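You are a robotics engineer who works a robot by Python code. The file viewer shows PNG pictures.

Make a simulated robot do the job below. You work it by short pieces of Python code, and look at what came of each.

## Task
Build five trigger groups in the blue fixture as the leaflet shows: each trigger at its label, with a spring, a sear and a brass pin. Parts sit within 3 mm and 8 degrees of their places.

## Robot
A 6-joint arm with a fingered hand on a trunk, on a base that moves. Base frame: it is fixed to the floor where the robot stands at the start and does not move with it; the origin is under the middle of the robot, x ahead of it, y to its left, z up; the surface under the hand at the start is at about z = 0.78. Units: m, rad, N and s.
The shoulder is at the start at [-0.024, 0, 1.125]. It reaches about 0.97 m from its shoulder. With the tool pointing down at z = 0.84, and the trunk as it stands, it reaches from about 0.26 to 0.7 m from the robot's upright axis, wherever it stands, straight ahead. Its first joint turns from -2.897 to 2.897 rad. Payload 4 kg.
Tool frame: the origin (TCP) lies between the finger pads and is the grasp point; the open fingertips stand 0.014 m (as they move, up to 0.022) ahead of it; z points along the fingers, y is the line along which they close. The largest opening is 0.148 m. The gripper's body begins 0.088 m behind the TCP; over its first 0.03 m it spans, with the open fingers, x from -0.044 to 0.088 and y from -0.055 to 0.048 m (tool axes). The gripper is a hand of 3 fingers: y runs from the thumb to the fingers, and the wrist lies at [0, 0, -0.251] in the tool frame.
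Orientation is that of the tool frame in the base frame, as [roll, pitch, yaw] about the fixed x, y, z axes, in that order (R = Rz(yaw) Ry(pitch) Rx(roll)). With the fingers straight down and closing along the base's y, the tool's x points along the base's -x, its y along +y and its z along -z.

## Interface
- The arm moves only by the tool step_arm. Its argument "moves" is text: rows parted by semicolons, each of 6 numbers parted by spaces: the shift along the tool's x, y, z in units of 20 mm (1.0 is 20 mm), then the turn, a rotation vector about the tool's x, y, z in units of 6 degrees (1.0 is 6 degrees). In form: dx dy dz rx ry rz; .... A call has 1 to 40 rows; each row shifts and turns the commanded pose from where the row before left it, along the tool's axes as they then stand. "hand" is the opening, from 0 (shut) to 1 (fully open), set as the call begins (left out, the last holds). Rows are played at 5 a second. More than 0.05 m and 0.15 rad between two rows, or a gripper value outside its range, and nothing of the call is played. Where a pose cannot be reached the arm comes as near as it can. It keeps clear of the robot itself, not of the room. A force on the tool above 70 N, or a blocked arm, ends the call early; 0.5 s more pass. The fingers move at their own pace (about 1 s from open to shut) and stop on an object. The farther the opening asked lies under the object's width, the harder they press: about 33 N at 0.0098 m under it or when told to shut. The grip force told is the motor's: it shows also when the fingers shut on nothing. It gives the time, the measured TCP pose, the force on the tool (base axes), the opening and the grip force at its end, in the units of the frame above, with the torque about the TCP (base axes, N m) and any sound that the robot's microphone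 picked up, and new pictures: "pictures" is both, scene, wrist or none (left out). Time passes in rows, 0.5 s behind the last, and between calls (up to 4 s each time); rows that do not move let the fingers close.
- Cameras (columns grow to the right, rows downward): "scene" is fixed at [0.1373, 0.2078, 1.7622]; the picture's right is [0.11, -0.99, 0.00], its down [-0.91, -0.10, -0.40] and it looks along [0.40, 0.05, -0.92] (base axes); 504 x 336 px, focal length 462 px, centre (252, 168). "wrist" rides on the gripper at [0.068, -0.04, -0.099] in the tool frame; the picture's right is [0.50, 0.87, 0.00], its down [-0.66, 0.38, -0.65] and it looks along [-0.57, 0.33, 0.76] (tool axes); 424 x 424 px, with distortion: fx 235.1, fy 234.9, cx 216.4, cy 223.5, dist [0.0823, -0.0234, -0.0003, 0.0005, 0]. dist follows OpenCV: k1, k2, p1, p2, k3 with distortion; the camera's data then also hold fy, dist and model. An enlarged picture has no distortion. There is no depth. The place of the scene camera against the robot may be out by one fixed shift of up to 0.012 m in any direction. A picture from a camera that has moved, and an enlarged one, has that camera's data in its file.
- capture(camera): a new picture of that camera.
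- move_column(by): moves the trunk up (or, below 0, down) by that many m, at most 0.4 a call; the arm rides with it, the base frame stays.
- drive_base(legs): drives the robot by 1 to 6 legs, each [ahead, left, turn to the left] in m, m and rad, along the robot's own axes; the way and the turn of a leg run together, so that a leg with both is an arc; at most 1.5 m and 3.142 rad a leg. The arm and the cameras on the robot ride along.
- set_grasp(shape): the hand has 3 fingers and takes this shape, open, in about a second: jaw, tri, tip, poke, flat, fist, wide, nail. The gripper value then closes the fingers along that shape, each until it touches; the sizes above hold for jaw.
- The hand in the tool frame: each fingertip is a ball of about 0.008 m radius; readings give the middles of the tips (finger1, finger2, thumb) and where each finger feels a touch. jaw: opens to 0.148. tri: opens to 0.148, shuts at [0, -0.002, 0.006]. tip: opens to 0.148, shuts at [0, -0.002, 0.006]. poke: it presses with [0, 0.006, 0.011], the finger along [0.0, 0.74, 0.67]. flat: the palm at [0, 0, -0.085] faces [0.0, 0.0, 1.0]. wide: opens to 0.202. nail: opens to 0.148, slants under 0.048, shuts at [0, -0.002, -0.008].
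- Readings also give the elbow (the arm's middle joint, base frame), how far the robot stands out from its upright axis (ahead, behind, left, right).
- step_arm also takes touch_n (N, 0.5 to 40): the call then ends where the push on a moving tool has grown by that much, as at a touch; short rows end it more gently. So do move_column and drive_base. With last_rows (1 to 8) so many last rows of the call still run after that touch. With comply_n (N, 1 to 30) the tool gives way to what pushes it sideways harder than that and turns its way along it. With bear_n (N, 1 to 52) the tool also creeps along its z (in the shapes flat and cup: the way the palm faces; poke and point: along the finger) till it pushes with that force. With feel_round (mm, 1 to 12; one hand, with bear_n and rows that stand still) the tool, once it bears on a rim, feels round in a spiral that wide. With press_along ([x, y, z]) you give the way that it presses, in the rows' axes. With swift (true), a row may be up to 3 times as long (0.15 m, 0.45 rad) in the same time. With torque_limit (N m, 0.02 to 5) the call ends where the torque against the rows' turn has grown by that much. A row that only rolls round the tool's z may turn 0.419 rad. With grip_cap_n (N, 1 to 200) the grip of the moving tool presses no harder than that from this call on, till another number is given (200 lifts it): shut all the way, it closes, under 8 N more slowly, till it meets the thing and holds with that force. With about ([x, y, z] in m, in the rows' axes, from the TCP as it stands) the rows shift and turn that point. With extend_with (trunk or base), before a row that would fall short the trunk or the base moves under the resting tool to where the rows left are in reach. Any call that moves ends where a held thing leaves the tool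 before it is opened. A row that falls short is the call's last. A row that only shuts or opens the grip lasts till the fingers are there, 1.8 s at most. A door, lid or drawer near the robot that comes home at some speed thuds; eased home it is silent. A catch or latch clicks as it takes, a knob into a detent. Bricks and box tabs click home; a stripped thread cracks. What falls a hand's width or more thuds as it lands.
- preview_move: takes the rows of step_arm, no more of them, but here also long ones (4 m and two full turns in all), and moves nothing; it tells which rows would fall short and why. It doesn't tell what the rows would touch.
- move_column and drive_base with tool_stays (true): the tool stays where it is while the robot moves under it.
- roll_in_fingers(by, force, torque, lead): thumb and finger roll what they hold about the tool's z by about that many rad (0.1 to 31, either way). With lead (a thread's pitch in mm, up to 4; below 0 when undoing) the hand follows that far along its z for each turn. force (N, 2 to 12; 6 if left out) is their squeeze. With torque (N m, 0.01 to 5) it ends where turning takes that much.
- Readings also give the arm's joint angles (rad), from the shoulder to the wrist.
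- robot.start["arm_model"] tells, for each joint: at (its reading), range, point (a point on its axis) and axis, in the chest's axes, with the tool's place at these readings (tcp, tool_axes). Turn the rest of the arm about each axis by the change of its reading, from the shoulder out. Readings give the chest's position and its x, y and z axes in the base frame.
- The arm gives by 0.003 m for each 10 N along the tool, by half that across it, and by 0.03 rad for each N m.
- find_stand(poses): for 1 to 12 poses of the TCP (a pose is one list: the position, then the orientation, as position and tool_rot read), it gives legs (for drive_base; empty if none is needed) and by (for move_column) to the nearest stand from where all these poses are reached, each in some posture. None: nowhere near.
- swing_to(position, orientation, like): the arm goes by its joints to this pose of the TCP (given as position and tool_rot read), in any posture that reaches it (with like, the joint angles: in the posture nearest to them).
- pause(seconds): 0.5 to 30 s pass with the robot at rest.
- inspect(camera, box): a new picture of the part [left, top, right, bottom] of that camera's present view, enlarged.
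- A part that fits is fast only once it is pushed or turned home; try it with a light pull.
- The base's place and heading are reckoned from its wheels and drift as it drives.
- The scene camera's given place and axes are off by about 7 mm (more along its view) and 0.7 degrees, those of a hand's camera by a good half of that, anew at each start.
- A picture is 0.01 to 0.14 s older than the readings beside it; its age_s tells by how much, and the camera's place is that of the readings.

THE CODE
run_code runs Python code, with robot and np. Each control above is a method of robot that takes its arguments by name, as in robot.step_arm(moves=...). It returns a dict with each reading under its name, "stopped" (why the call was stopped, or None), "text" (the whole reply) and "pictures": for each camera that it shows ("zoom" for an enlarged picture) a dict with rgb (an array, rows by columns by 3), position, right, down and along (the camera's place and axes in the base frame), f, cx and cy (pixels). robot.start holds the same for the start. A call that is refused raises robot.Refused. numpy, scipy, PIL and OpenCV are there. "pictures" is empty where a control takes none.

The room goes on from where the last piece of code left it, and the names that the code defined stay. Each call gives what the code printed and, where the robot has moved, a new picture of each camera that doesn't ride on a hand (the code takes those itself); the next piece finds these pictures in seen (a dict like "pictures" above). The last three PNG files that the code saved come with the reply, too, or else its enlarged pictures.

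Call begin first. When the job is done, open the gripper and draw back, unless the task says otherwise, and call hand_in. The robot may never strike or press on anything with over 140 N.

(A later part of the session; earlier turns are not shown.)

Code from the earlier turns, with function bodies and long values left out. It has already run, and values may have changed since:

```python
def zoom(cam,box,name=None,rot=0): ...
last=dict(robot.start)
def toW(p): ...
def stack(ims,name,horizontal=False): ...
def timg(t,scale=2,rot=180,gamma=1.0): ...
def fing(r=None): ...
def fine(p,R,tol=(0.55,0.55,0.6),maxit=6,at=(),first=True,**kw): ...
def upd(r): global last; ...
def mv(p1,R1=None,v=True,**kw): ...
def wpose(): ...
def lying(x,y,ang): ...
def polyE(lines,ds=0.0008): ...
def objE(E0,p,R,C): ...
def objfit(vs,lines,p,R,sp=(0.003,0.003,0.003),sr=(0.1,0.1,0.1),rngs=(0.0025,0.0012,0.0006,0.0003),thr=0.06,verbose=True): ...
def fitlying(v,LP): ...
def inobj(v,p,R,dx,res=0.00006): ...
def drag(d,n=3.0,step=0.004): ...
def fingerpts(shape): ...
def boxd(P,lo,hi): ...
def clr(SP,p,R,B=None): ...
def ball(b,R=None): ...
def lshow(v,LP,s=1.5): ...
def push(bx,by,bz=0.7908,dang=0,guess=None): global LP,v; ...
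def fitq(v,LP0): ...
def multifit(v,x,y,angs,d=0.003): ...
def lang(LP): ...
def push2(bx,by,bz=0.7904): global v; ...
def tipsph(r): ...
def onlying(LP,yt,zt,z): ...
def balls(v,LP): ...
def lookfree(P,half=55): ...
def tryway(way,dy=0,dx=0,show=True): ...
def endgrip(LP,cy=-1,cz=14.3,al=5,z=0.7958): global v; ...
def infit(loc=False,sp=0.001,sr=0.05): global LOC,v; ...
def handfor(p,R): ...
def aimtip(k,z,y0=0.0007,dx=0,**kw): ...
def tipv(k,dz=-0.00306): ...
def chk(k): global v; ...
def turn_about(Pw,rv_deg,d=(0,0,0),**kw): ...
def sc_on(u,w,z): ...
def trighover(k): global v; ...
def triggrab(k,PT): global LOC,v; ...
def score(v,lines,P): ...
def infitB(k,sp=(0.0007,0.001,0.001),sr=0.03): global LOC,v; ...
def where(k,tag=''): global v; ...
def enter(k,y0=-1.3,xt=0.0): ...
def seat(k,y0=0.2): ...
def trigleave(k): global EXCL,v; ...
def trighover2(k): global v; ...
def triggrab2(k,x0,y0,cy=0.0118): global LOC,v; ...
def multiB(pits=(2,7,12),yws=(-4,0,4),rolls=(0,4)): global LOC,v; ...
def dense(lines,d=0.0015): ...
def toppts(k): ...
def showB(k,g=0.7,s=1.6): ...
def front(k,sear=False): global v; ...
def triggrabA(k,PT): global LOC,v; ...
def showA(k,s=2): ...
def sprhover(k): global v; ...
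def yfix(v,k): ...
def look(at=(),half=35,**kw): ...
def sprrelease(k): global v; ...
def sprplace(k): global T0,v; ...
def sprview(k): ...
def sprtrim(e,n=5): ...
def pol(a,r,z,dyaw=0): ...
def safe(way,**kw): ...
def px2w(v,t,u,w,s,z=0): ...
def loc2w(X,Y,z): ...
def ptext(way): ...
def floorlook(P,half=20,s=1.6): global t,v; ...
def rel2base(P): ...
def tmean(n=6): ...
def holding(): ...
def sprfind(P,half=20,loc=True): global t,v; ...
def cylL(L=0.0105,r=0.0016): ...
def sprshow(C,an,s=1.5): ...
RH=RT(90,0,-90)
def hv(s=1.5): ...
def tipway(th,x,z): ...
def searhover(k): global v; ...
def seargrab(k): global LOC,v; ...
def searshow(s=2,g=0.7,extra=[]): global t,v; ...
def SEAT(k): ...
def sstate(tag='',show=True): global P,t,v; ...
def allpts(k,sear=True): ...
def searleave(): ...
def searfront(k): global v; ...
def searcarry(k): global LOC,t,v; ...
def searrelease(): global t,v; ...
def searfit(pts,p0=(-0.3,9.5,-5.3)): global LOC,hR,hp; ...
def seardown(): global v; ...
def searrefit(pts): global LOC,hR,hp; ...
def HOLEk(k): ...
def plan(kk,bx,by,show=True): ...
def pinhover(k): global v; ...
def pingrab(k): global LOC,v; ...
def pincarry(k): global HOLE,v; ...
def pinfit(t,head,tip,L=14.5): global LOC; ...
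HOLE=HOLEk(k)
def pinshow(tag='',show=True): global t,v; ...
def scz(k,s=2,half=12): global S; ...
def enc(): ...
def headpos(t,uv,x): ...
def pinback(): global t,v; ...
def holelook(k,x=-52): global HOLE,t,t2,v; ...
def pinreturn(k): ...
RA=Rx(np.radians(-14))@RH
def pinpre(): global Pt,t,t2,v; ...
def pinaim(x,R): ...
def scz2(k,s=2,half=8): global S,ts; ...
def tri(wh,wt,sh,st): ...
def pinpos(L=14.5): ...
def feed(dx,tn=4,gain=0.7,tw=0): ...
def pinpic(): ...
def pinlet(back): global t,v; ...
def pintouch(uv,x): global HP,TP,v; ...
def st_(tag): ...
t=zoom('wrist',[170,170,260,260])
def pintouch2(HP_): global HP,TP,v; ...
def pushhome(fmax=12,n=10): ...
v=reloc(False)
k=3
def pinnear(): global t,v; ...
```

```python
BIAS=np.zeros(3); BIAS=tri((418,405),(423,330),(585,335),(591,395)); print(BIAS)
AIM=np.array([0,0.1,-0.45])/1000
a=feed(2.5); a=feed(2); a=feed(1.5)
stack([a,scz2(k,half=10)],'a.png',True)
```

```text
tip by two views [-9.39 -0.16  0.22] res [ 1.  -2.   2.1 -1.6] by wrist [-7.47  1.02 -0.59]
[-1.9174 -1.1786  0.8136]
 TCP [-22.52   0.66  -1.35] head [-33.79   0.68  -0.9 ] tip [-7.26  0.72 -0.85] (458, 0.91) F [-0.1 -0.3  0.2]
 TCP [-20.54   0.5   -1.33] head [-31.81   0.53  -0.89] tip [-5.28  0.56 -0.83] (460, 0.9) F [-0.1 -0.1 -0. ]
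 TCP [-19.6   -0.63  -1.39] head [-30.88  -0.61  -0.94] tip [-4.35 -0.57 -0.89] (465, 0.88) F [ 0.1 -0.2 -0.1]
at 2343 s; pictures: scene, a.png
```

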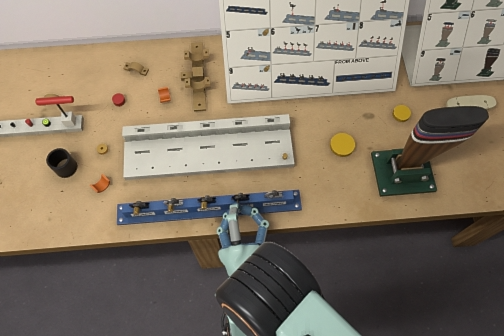

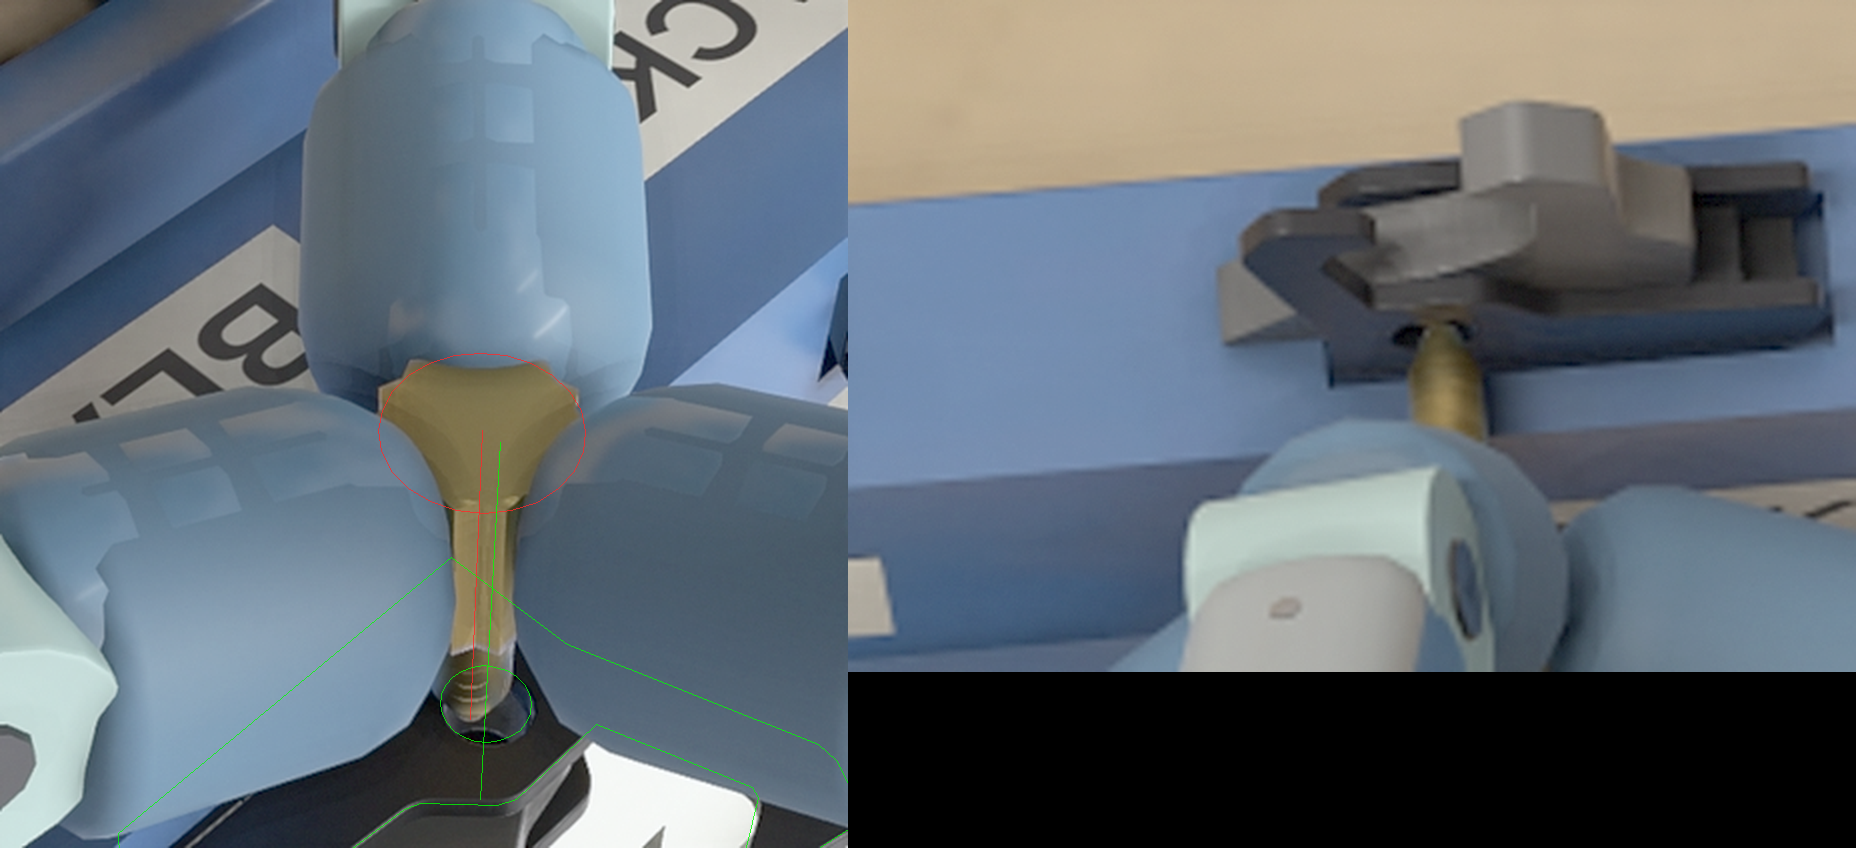

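```python
a=feed(2,gain=0.8); a=feed(2,tw=5,tn=5); fing()
stack([a,scz2(k,half=10)],'a.png',True)
```

```text
TCP [-17.64   0.38  -0.79] head [-28.91   0.41  -0.35] tip [-2.38  0.43 -0.28] (454, 0.91) F [-0.9 -1.   1.3]
 TCP [-15.9    0.14  -0.71] head [-27.17   0.1   -0.25] tip [-0.64  0.32 -0.04] (410, 0.91) F [-1.3 -1.1  0.2]
  w 0.0077 gf 11.8 r [11.1 11.3 10.8] z [-8.5 -8.4 -8.4] touch [[0.0048, 0.0024, -0.0061], [-0.0047, 0.0018, -0.0084], [0.001, -0.0063, -0.0068]] F [-1.3 -1.1  0.2] T [ 0.01 -0.03 -0.03]
at 2346 s; pictures: scene, a.png
```

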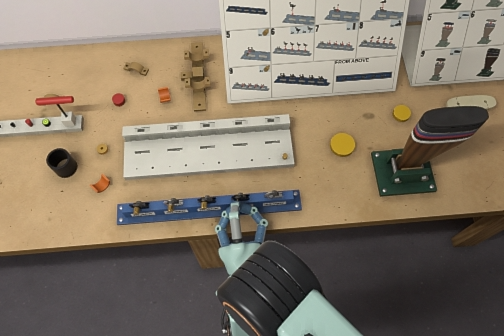

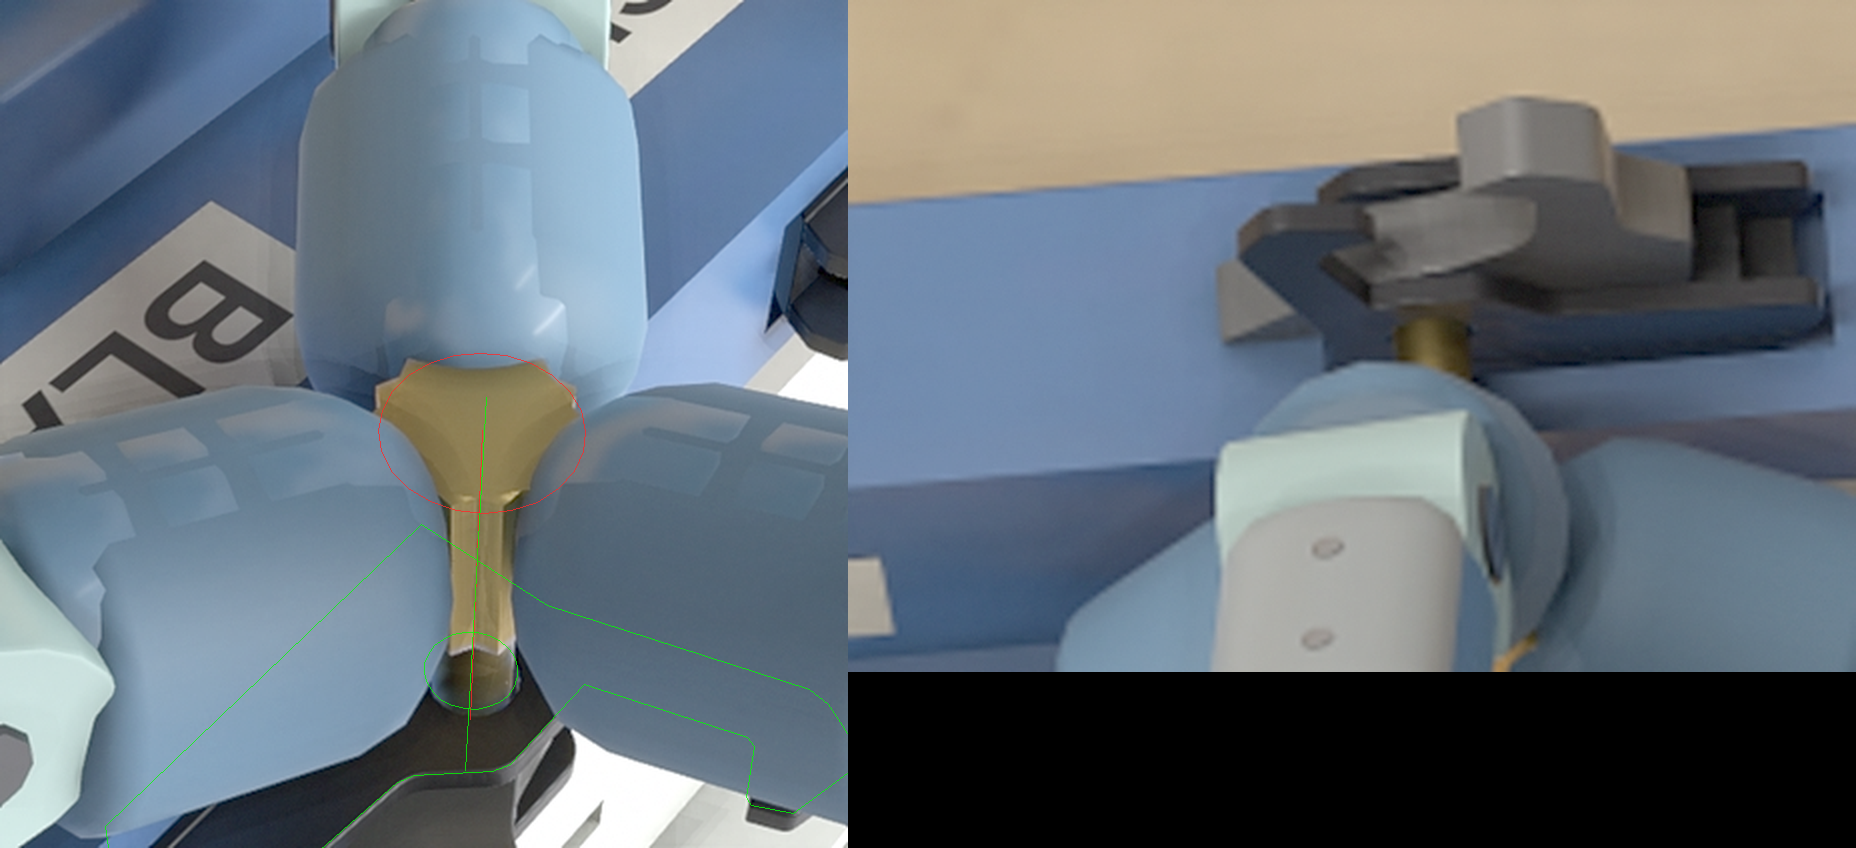

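```python
def twfeed(dx,tw,dy=0,dz=0,tn=5):
    r=turn_about(np.r_[wpose()[0][0],HOLE[1:]],[tw,0,0],d=(dx,dy,dz),step=0.0005,astep=0.015,touch_n=tn); upd(robot.pause(seconds=0.5)); st_('tw'); return r
r=twfeed(2,5,dy=-0.3,dz=-0.2); i1=scz2(k,s=1.8,half=7)
if not r['stopped']:
    F=toW(last['mean force']); r=twfeed(2,5,dy=float(np.clip(0.25*F[1],-0.4,0.4)),dz=float(np.clip(0.25*(F[2]-0.7),-0.4,0.4)))
stack([i1,scz2(k,s=1.8,half=7)],'a.png',True); fing()
```

```text
tw enc [-12.8   -1.01  -1.75] F [-1.6  0.2  2.5] [0.9, -5.7, -4.7] None
tw enc [-11.7   -0.62  -0.05] F [-2.4 -2.4  0.4] [1.5, -6.3, -7.4] None
  w 0.008 gf 12.1 r [11.1 11.  12.3] z [-8.5 -8.5 -8.9] touch [[0.0049, 0.0038, -0.0047], [-0.0047, 0.0012, -0.0074], [0.0015, -0.0063, -0.0074]] F [-2.4 -2.4  0.4] T [-0.02 -0.04 -0.04]
at 2350 s; pictures: scene, a.png
```

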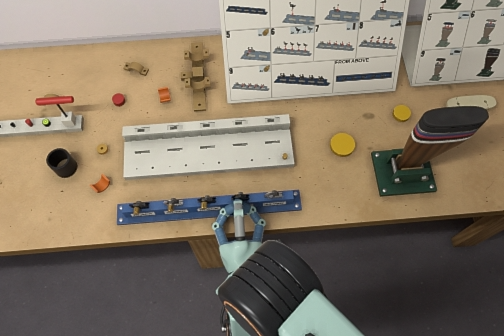

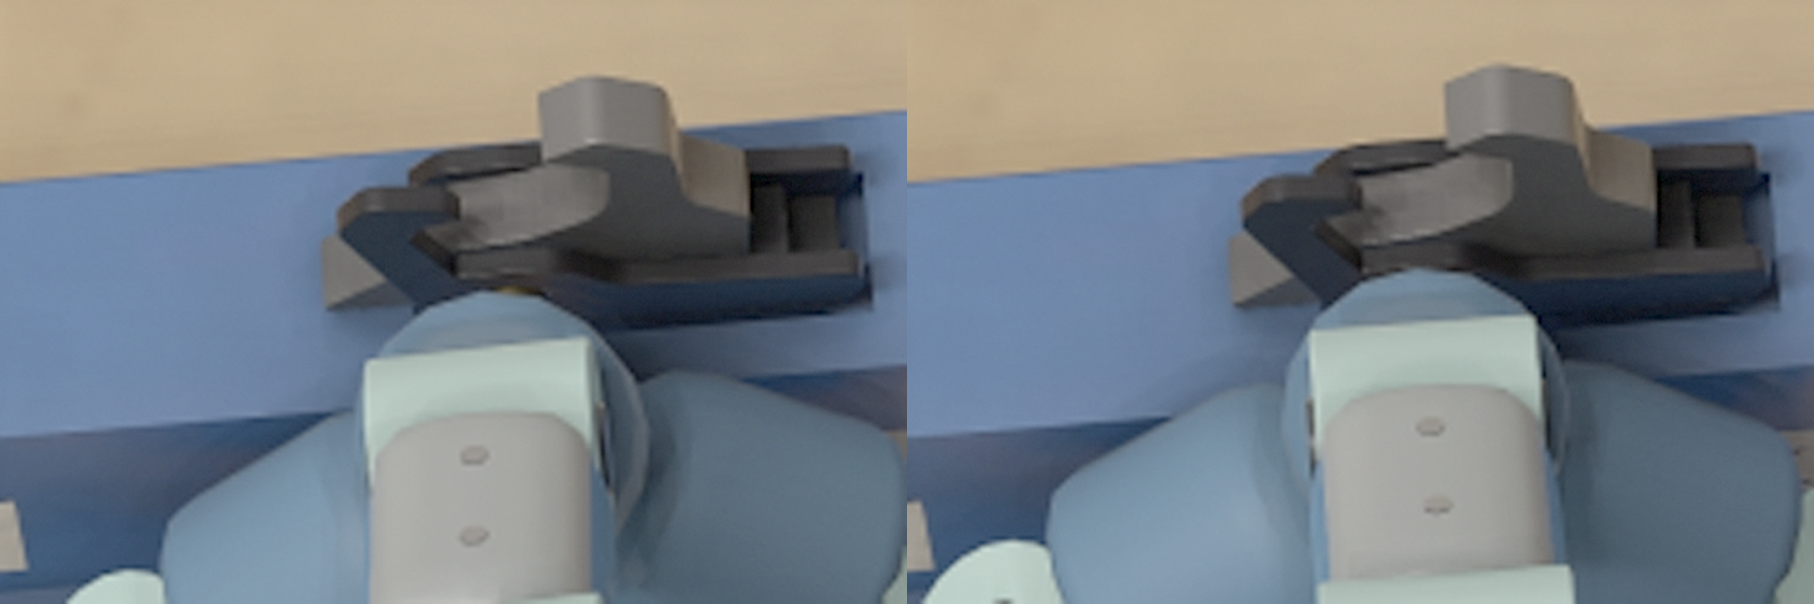

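```python
r=twfeed(2.5,8,dy=-0.6,dz=0); pinpic(); fing()
```

```text
tw enc [-11.25  -0.41   0.65] F [-2.8  0.8 -0.1] [0.3, -5.4, -6.4] None
  w 0.0083 gf 11.9 r [10.9 11.  12.3] z [-8.9 -8.5 -8.9] touch [[0.0049, 0.003, -0.007], [-0.0055, 0.0023, -0.0066], [0.0003, -0.0054, -0.0064]] F [-2.8  0.8 -0.1] T [0.03 0.03 0.03]
at 2353 s; pictures: scene, a.png
```

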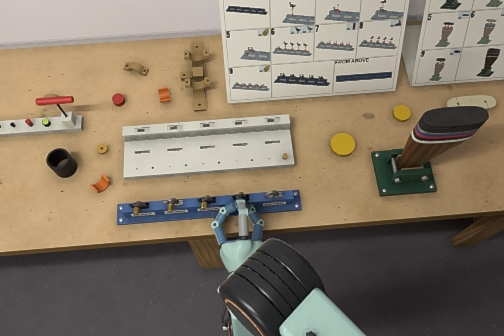

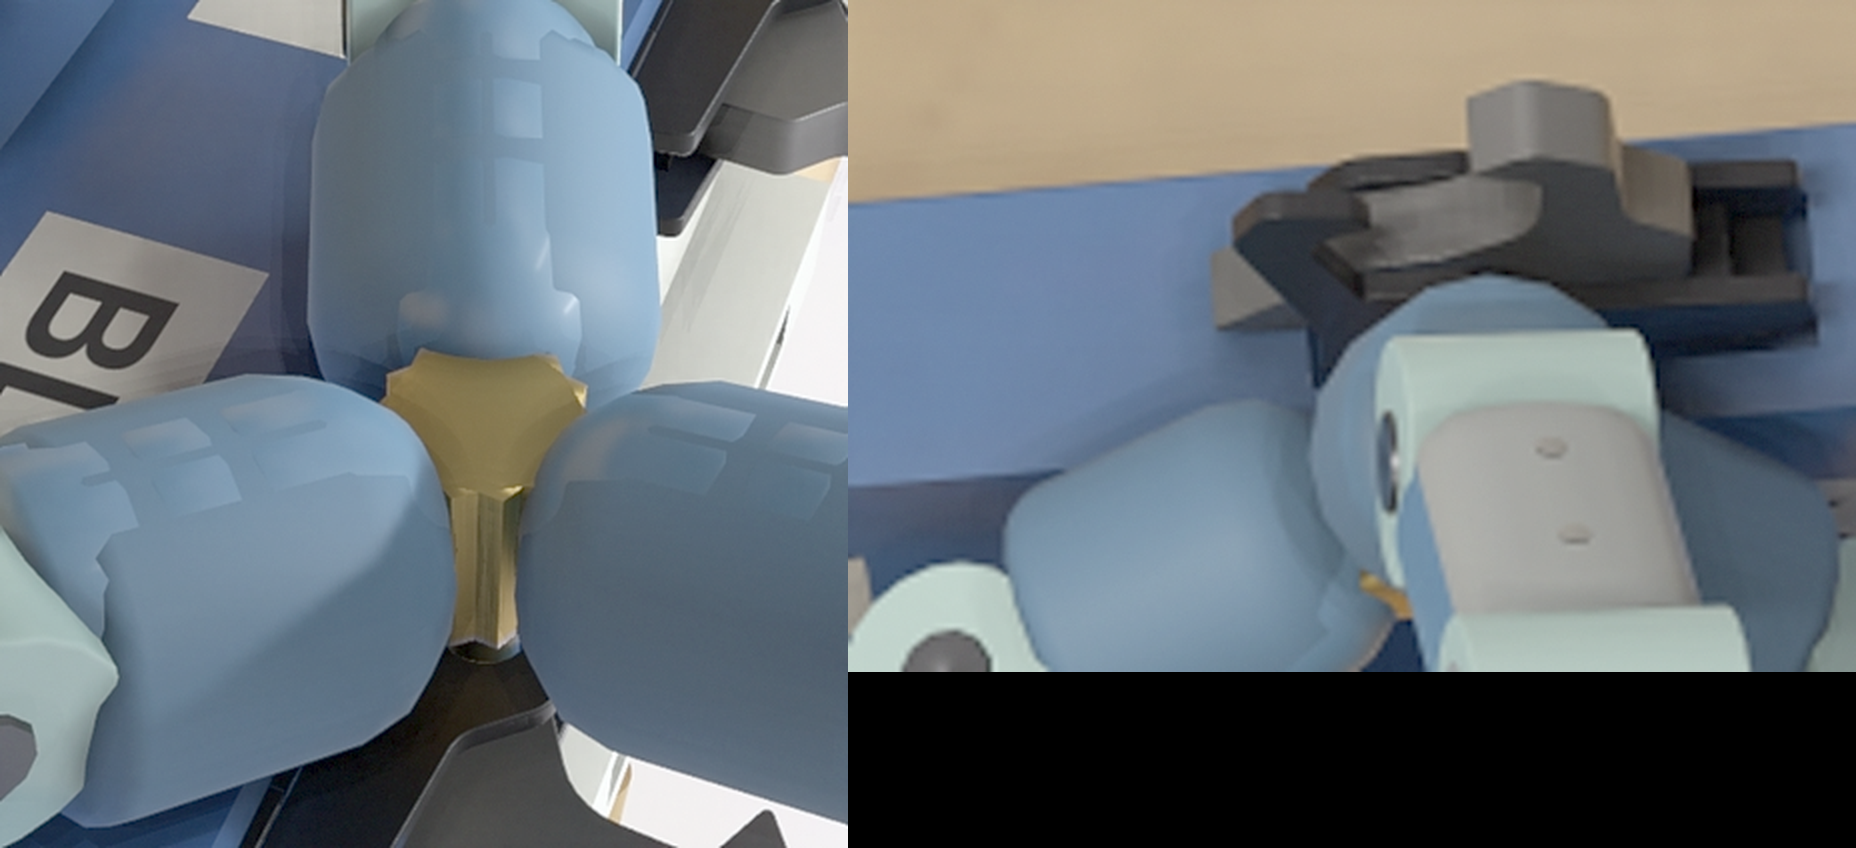

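```python
r=twfeed(2.0,2,dy=0.2,dz=-0.5); pinpic(); fing()
```

```text
t 2354.9 pW [505.3 186.8 830.6] F [-2.1  0.1 -1.1] gf 12.0 stopped in row 5: the force on the tool changed by as much a
tw enc [-10.78  -0.1    0.05] F [-1.7 -0.4  0.1] [0.8, -6.4, -6.7] None
  w 0.0087 gf 11.5 r [10.7 11.  12.3] z [-9.  -8.5 -8.9] touch [[0.0047, 0.0023, -0.0074], [-0.0046, 0.0023, -0.0077], [0.0008, -0.0064, -0.0067]] F [-1.7 -0.4  0.1] T [-0.03 -0.   -0.02]
at 2355 s; pictures: scene, a.png
```

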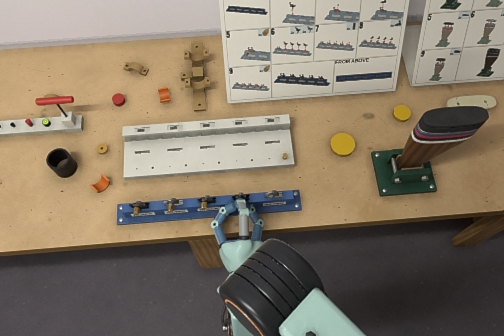

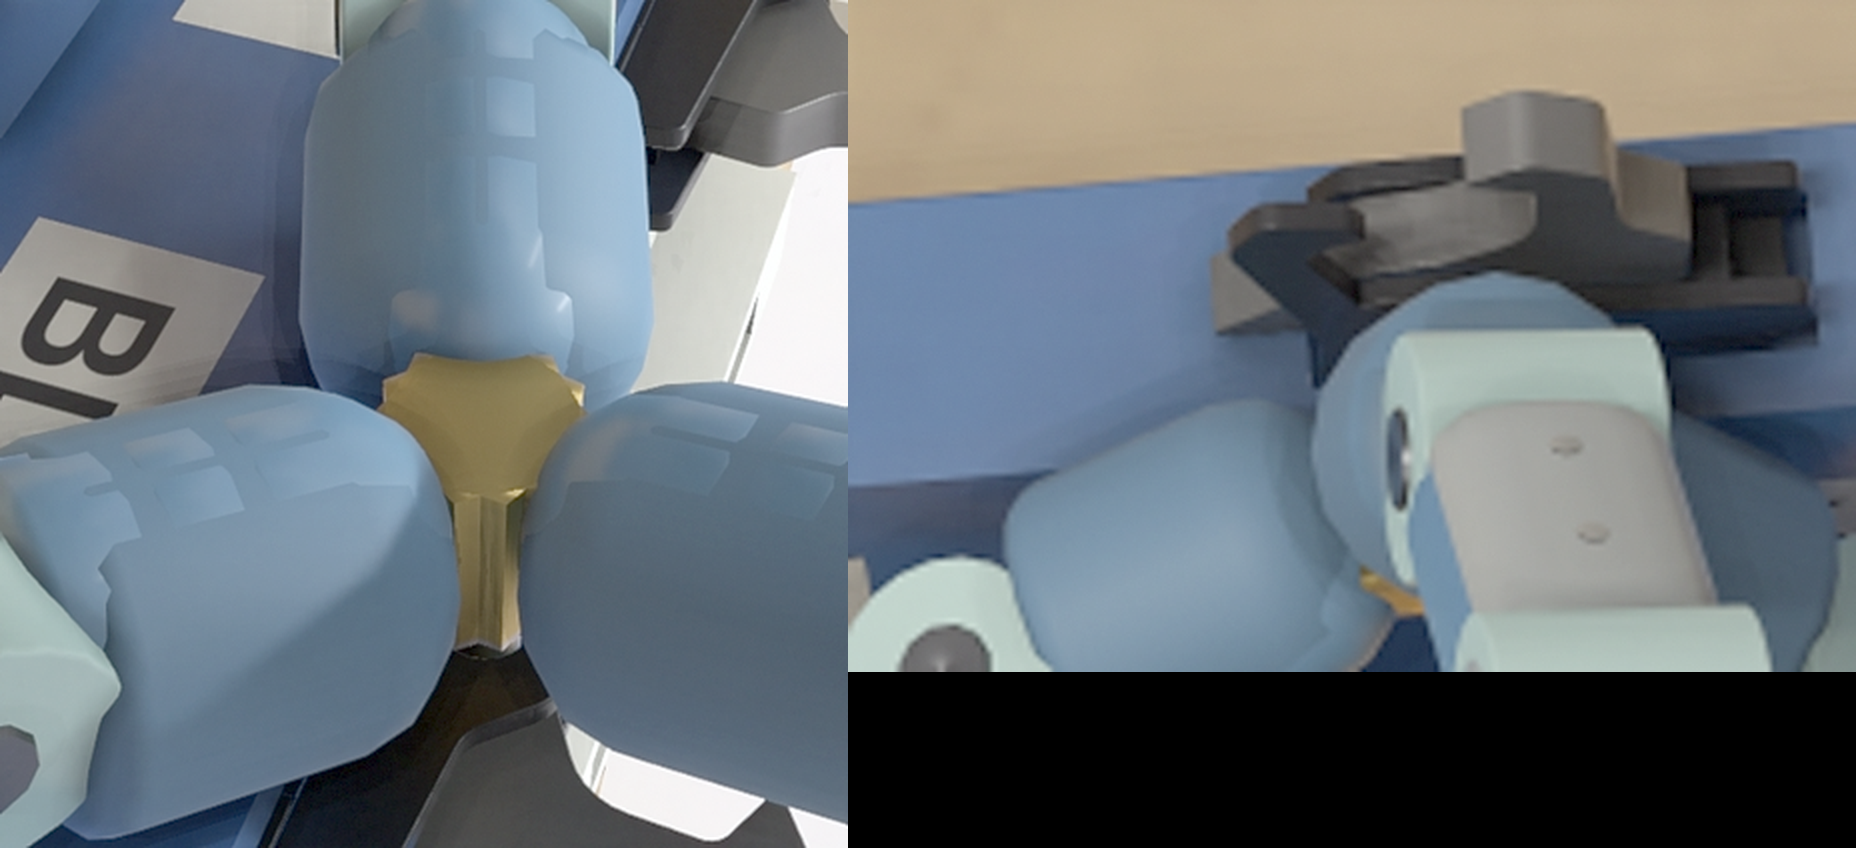

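```python
pinlet(1.2)
```

```text
w 0.0086 gf 11.9 r [10.7 11.  12.3] z [-9.  -8.5 -8.9] touch [[0.0049, 0.0038, -0.0069], [-0.0045, 0.0024, -0.0086], [0.0011, -0.0056, -0.0059]] F [-0.6 -0.2  1.7] T [ 0.04 -0.02 -0.03] 
enc [-10.88  -1.1   -0.55]
  w 0.0133 gf 0.1 r [13.7 14.3 15.8] z [-7.8 -8.8 -9.1] touch None F [-0.3  0.1  0.5] T [ 0.    0.02 -0.02] 
  w 0.0145 gf 0.1 r [14.8 14.8 15.7] z [-7.5 -7.9 -8.4] touch None F [ 0.2  0.1 -0.6] T [ 0.01  0.01 -0.03] 
look: TCP [466.54 188.71 832.22] corr [0.3 0.5 0.5 0.2 1.1 1. ] edges (339, 0.87)
at 2363 s; pictures: scene, a.png
```

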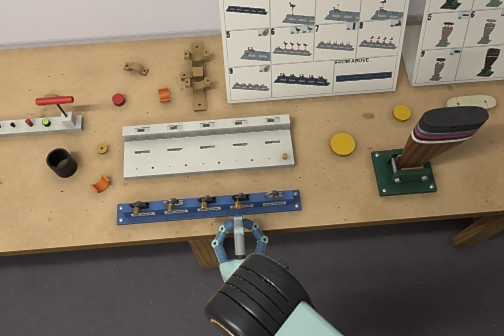

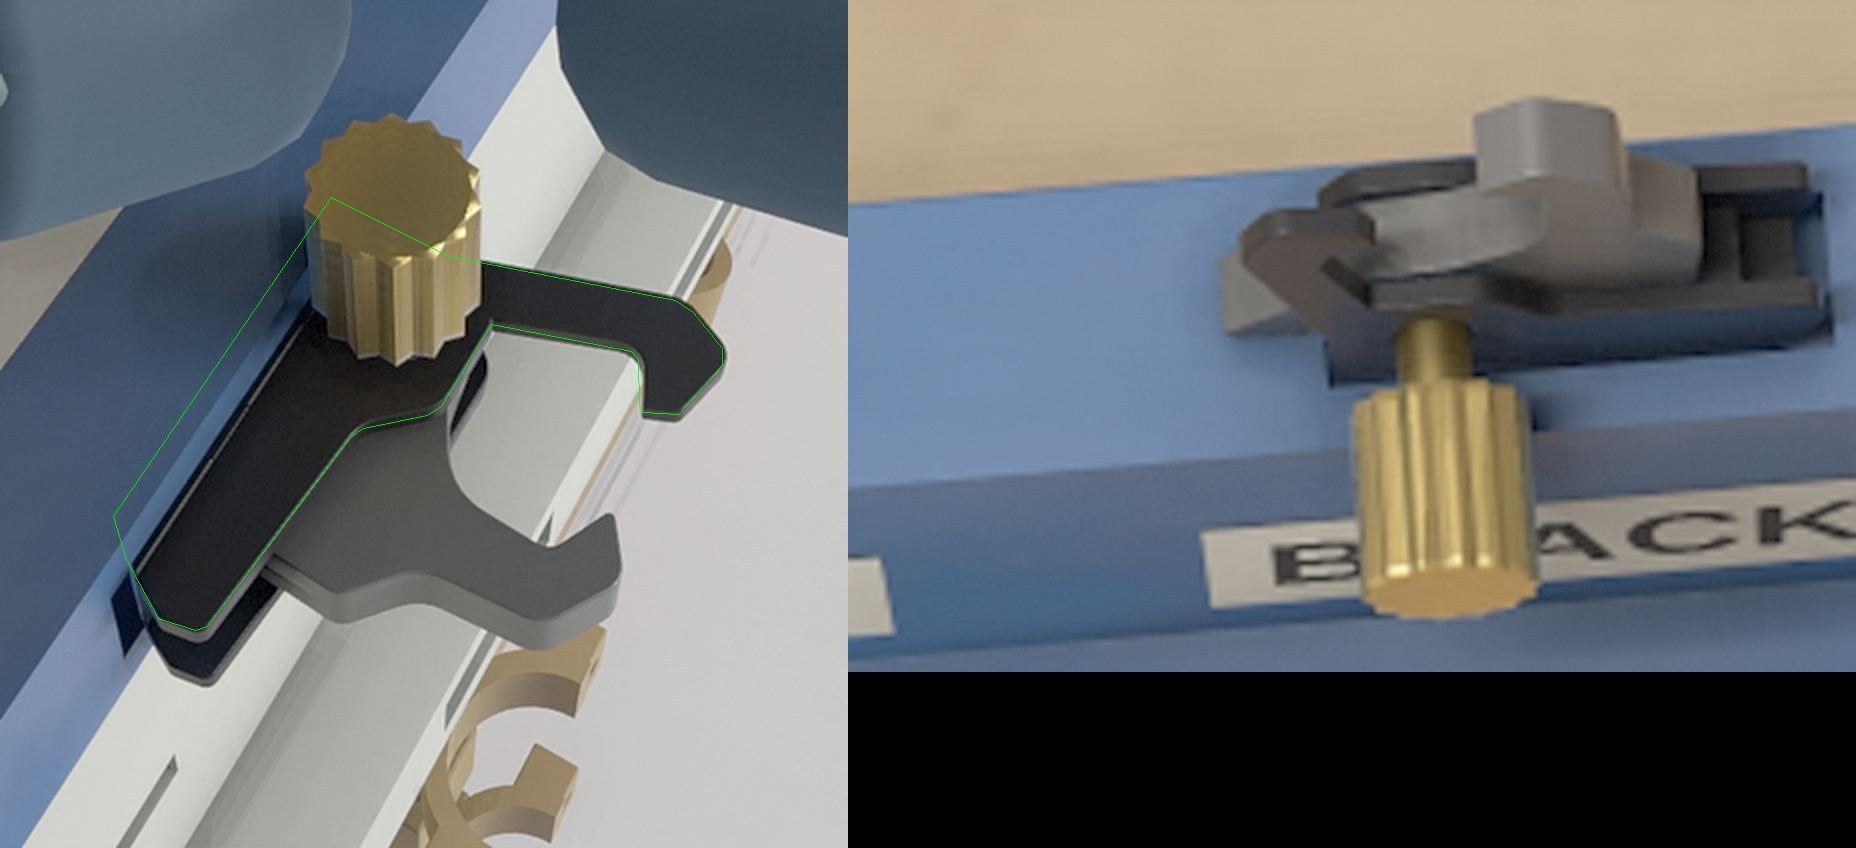

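```python
HP=headpos(t,(392,187),-23.1); print(np.round((HP-HOLE)*1000,2))
pintouch2(HP)
ok=pushhome(9.5,n=10); print(ok)
pinpic()
```

```text
[-23.1    0.37  -0.52]
thumb [-0.3 -9.8 -7.8]
  w 0.0036 gf 0.0 r [ 9.4 10.1  9.8] z [-7.3 -7.9 -7.8] touch None F [-0.2 -0.1  0. ] T [ 0.01 -0.02  0.  ] 
  err [ 0.15  0.19 -2.41] [ 0.5  0.  -4.6] 199 F [ 0.3 -0.   0.2]
  err [ 1.34 -0.41  0.43] [ 1.2  5.9 -4. ] 271 F [ 0.1 -0.  -0. ]
t 2372.0 pW [494.5 186.1 822.8] F [-1.4  0.9  0. ] gf 0.0 stopped in row 10: the force on the tool changed by as much 
touch enc [-21.53  -0.74  -7.65] F [-1.4  0.9  0. ] [-0.2, -8.8, -0.3] STOP
0 enc [-22.41  -0.56  -8.05] F [-2.7  0.3  0.3] [-0.8, -8.9, 0.2] None
1 enc [-20.65  -1.94  -8.35] F [-3.5  0.4  0.6] [-0.1, -8.7, -1.1] None
2 enc [-20.16  -1.53  -7.85] F [-5.9  0.   0.6] [-0.3, -9.4, -0.9] None
3 enc [-20.1   -1.24  -7.25] F [-7.1 -0.4  1.1] [0.0, -9.3, -0.9] None
** 2378.6 heard: snap
4 enc [-18.24  -1.62  -9.15] F [-6.1 -0.1  0.5] [0.4, -6.7, 1.5] None
True
at 2379 s; pictures: scene, a.png
```

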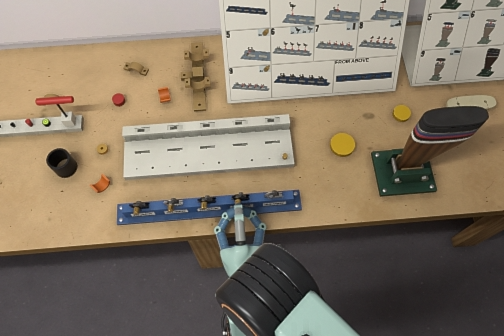

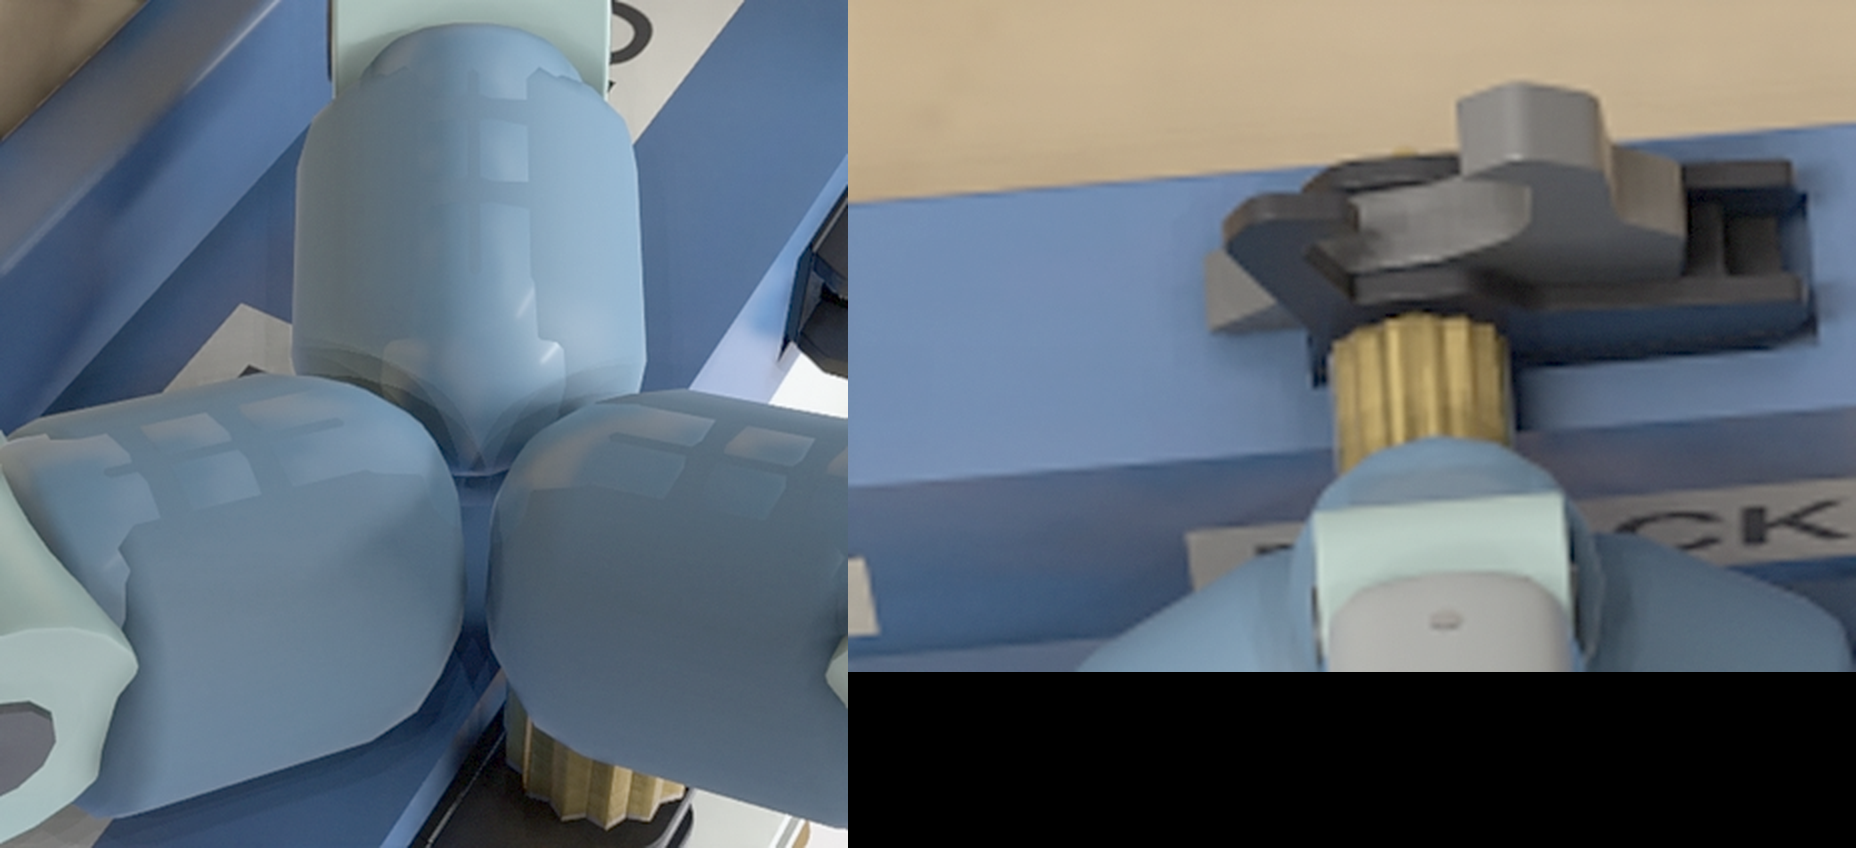

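```python
ok=pushhome(8.2,n=6)
pinpic()
pinback()
```

```text
0 enc [-18.11  -0.52  -7.75] F [-4.5 -0.3  0.4] [0.7, -8.3, 0.3] None
1 enc [-15.63  -1.34  -8.15] F [-5.4 -0.2  1.1] [-0.5, -9.4, -1.2] None
2 enc [-15.55  -1.97  -7.55] F [-6.8 -0.5  1.1] [0.2, -8.1, -0.9] None
3 enc [-15.26  -2.03  -7.95] F [-7.6  0.4  1.6] [-0.1, -7.7, -1.3] None
4 enc [-15.4   -1.7   -7.45] F [-10.5  -1.3   3.2] [-0.2, -8.0, -1.0] None
look: TCP [465.19 188.5  830.73] corr [-0.2  0.6  0.2  1.3 -0.4  0.4] edges (309, 0.9)
fit shift [-0.2  -0.32 -0.02] turn [ 0.6 -0.5  0.7] n 65 / 101 inl 0.86
[-0.01  0.13 -0.02]
at 2391 s; pictures: scene, a.png, b.png
```

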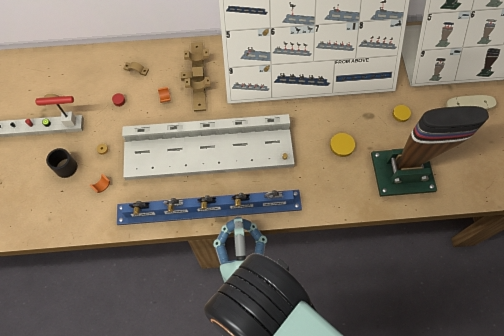

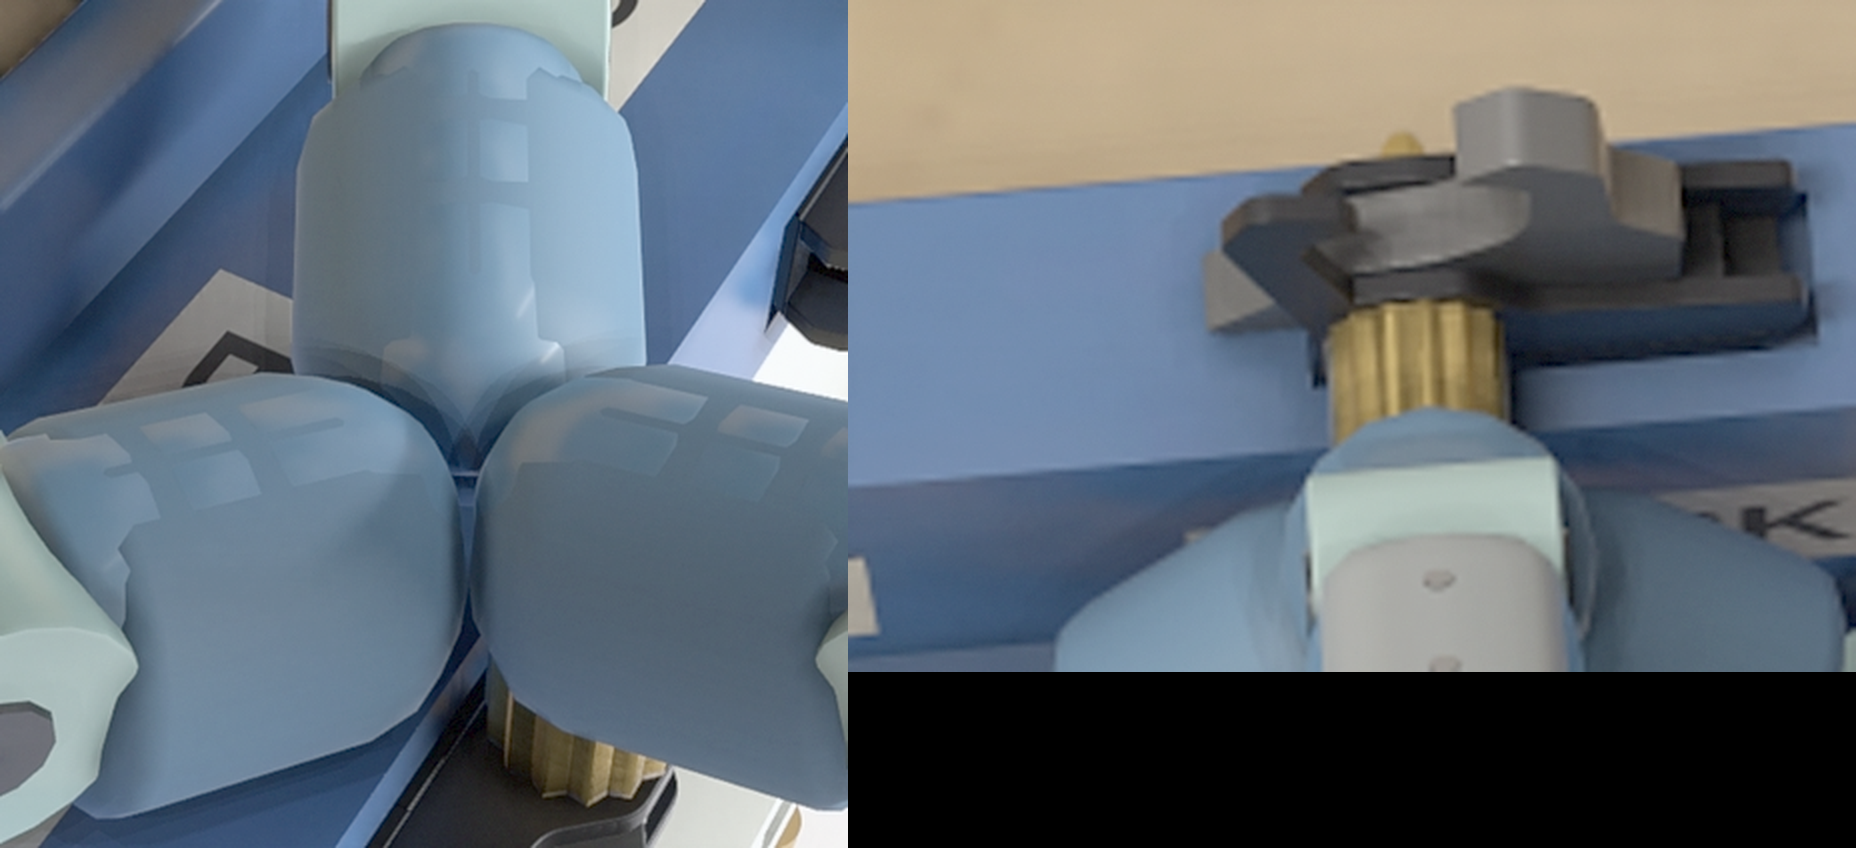

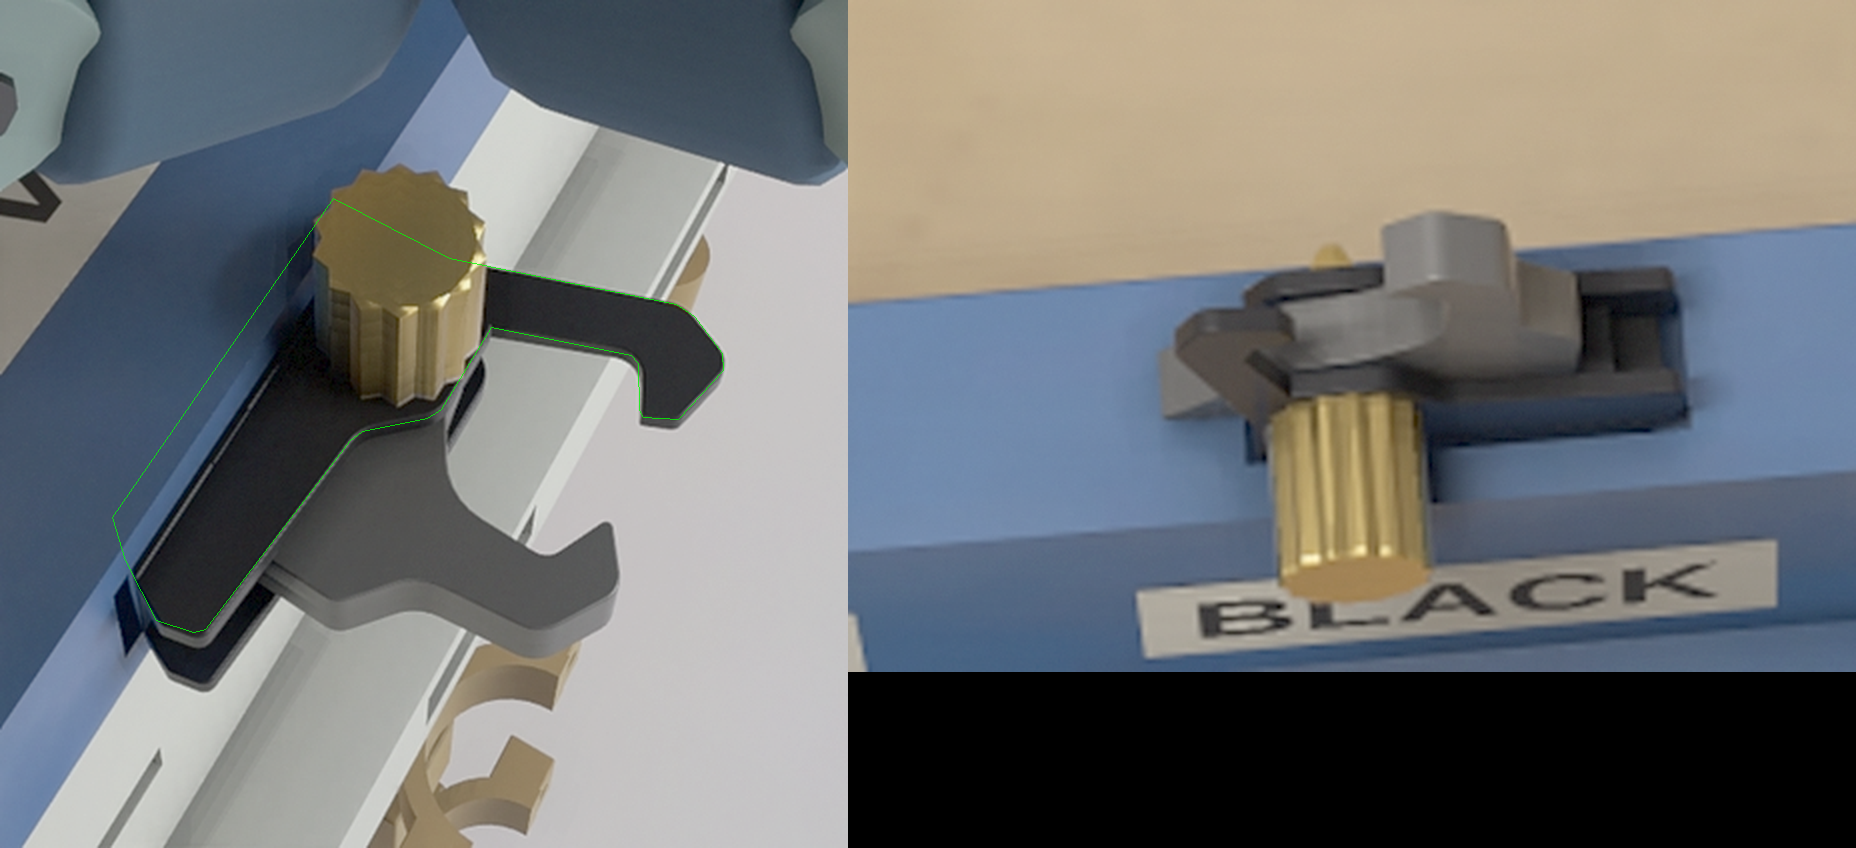

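```python
k=4
safe([(HOLEk(3)+[-0.06,0,0.02],RH),(HOLEk(4)+[-0.06,0,0.02],RH)])
pinreturn(k)
stack(pinhover(k),'a.png',True)
```

```text
every row is in reach
every row is in reach
[-0.241, 0.887, 0.0, 1.068, -0.038, 1.052, -2.883]
look: TCP [617.09  70.82 900.19] corr [-0.7  0.6 -0.8 -0.   1.   0.8] edges (433, 0.95)
every row is in reach
  w 0.0213 gf 0.1 r [18.4 19.6 19.1] z [-7.1 -8.2 -8.3] touch None F [ 0.3  0.  -0.2] T [0.02 0.01 0.01] 
look: TCP [614.39  69.59 825.06] corr [-1.1  1.2 -0.1  0.5  0.5 -0.5] edges (269, 0.97)
at 2405 s; pictures: scene, a.png
```

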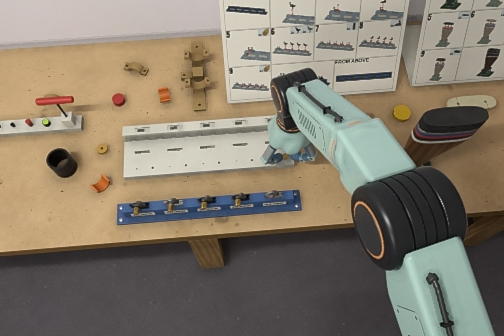

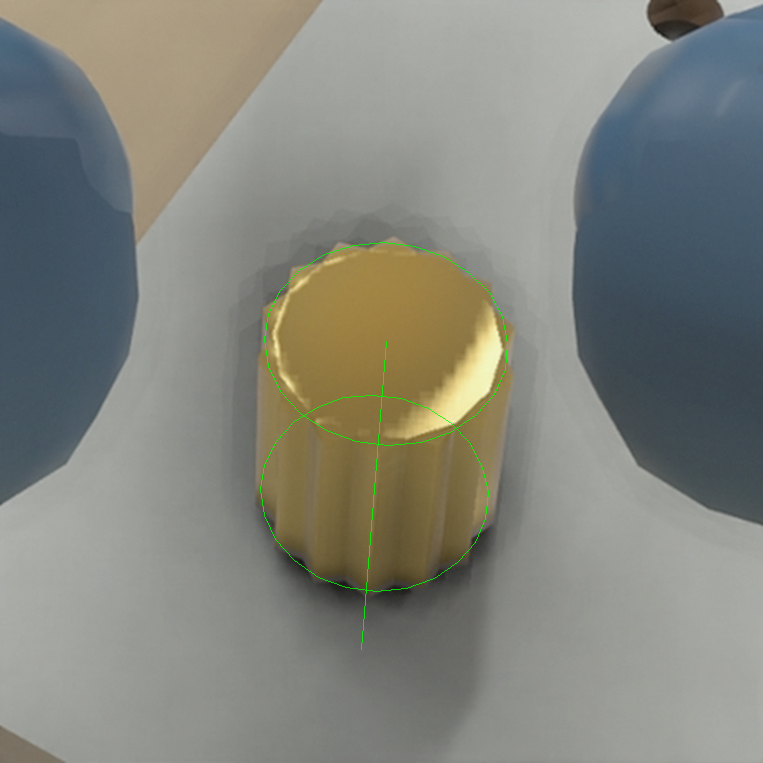

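```python
stack(pingrab(k),'a.png',True)
```

```text
err [ 0.7  -0.04  0.77] [-0.1 -5.5  4.2] 248 F [-0.2 -0.1  0.2]
  err [1.68 0.81 0.54] [ 0.2 -5.5  4. ] 187 F [ 0.4 -0.1  0.4]
  err [0.47 0.42 0.14] [0.7 3.2 4.1] 187 F [-0.3  0.  -0.1]
TCP-pin [0.47 0.42 2.34]
  w 0.0099 gf 12.0 r [10.4 11.  10.9] z [-8.3 -9.2 -9.4] touch [[0.0052, 0.0028, -0.0079], [-0.0049, 0.0024, -0.0082], [0.0002, -0.0065, -0.0093]] F [-0.3  0.  -0. ] T [0.   0.   0.01] 
  w 0.0099 gf 11.9 r [10.4 11.  12.4] z [ -8.3  -9.2 -10.2] touch [[0.0054, 0.003, -0.0079], [-0.0049, 0.0033, -0.0081], [-0.0002, -0.0062, -0.008]] F [ 0.3  0.4 -0.3] T [0.05 0.01 0.02] 
  w 0.0099 gf 11.7 r [10.4 11.  12.4] z [ -8.3  -9.2 -10.2] touch [[0.0047, 0.0034, -0.0078], [-0.0046, 0.0029, -0.0081], [-0.0004, -0.0056, -0.0084]] F [-0.4 -0.5 -0.4] T [-0.01  0.   -0.02]
at 2416 s; pictures: scene, a.png
```

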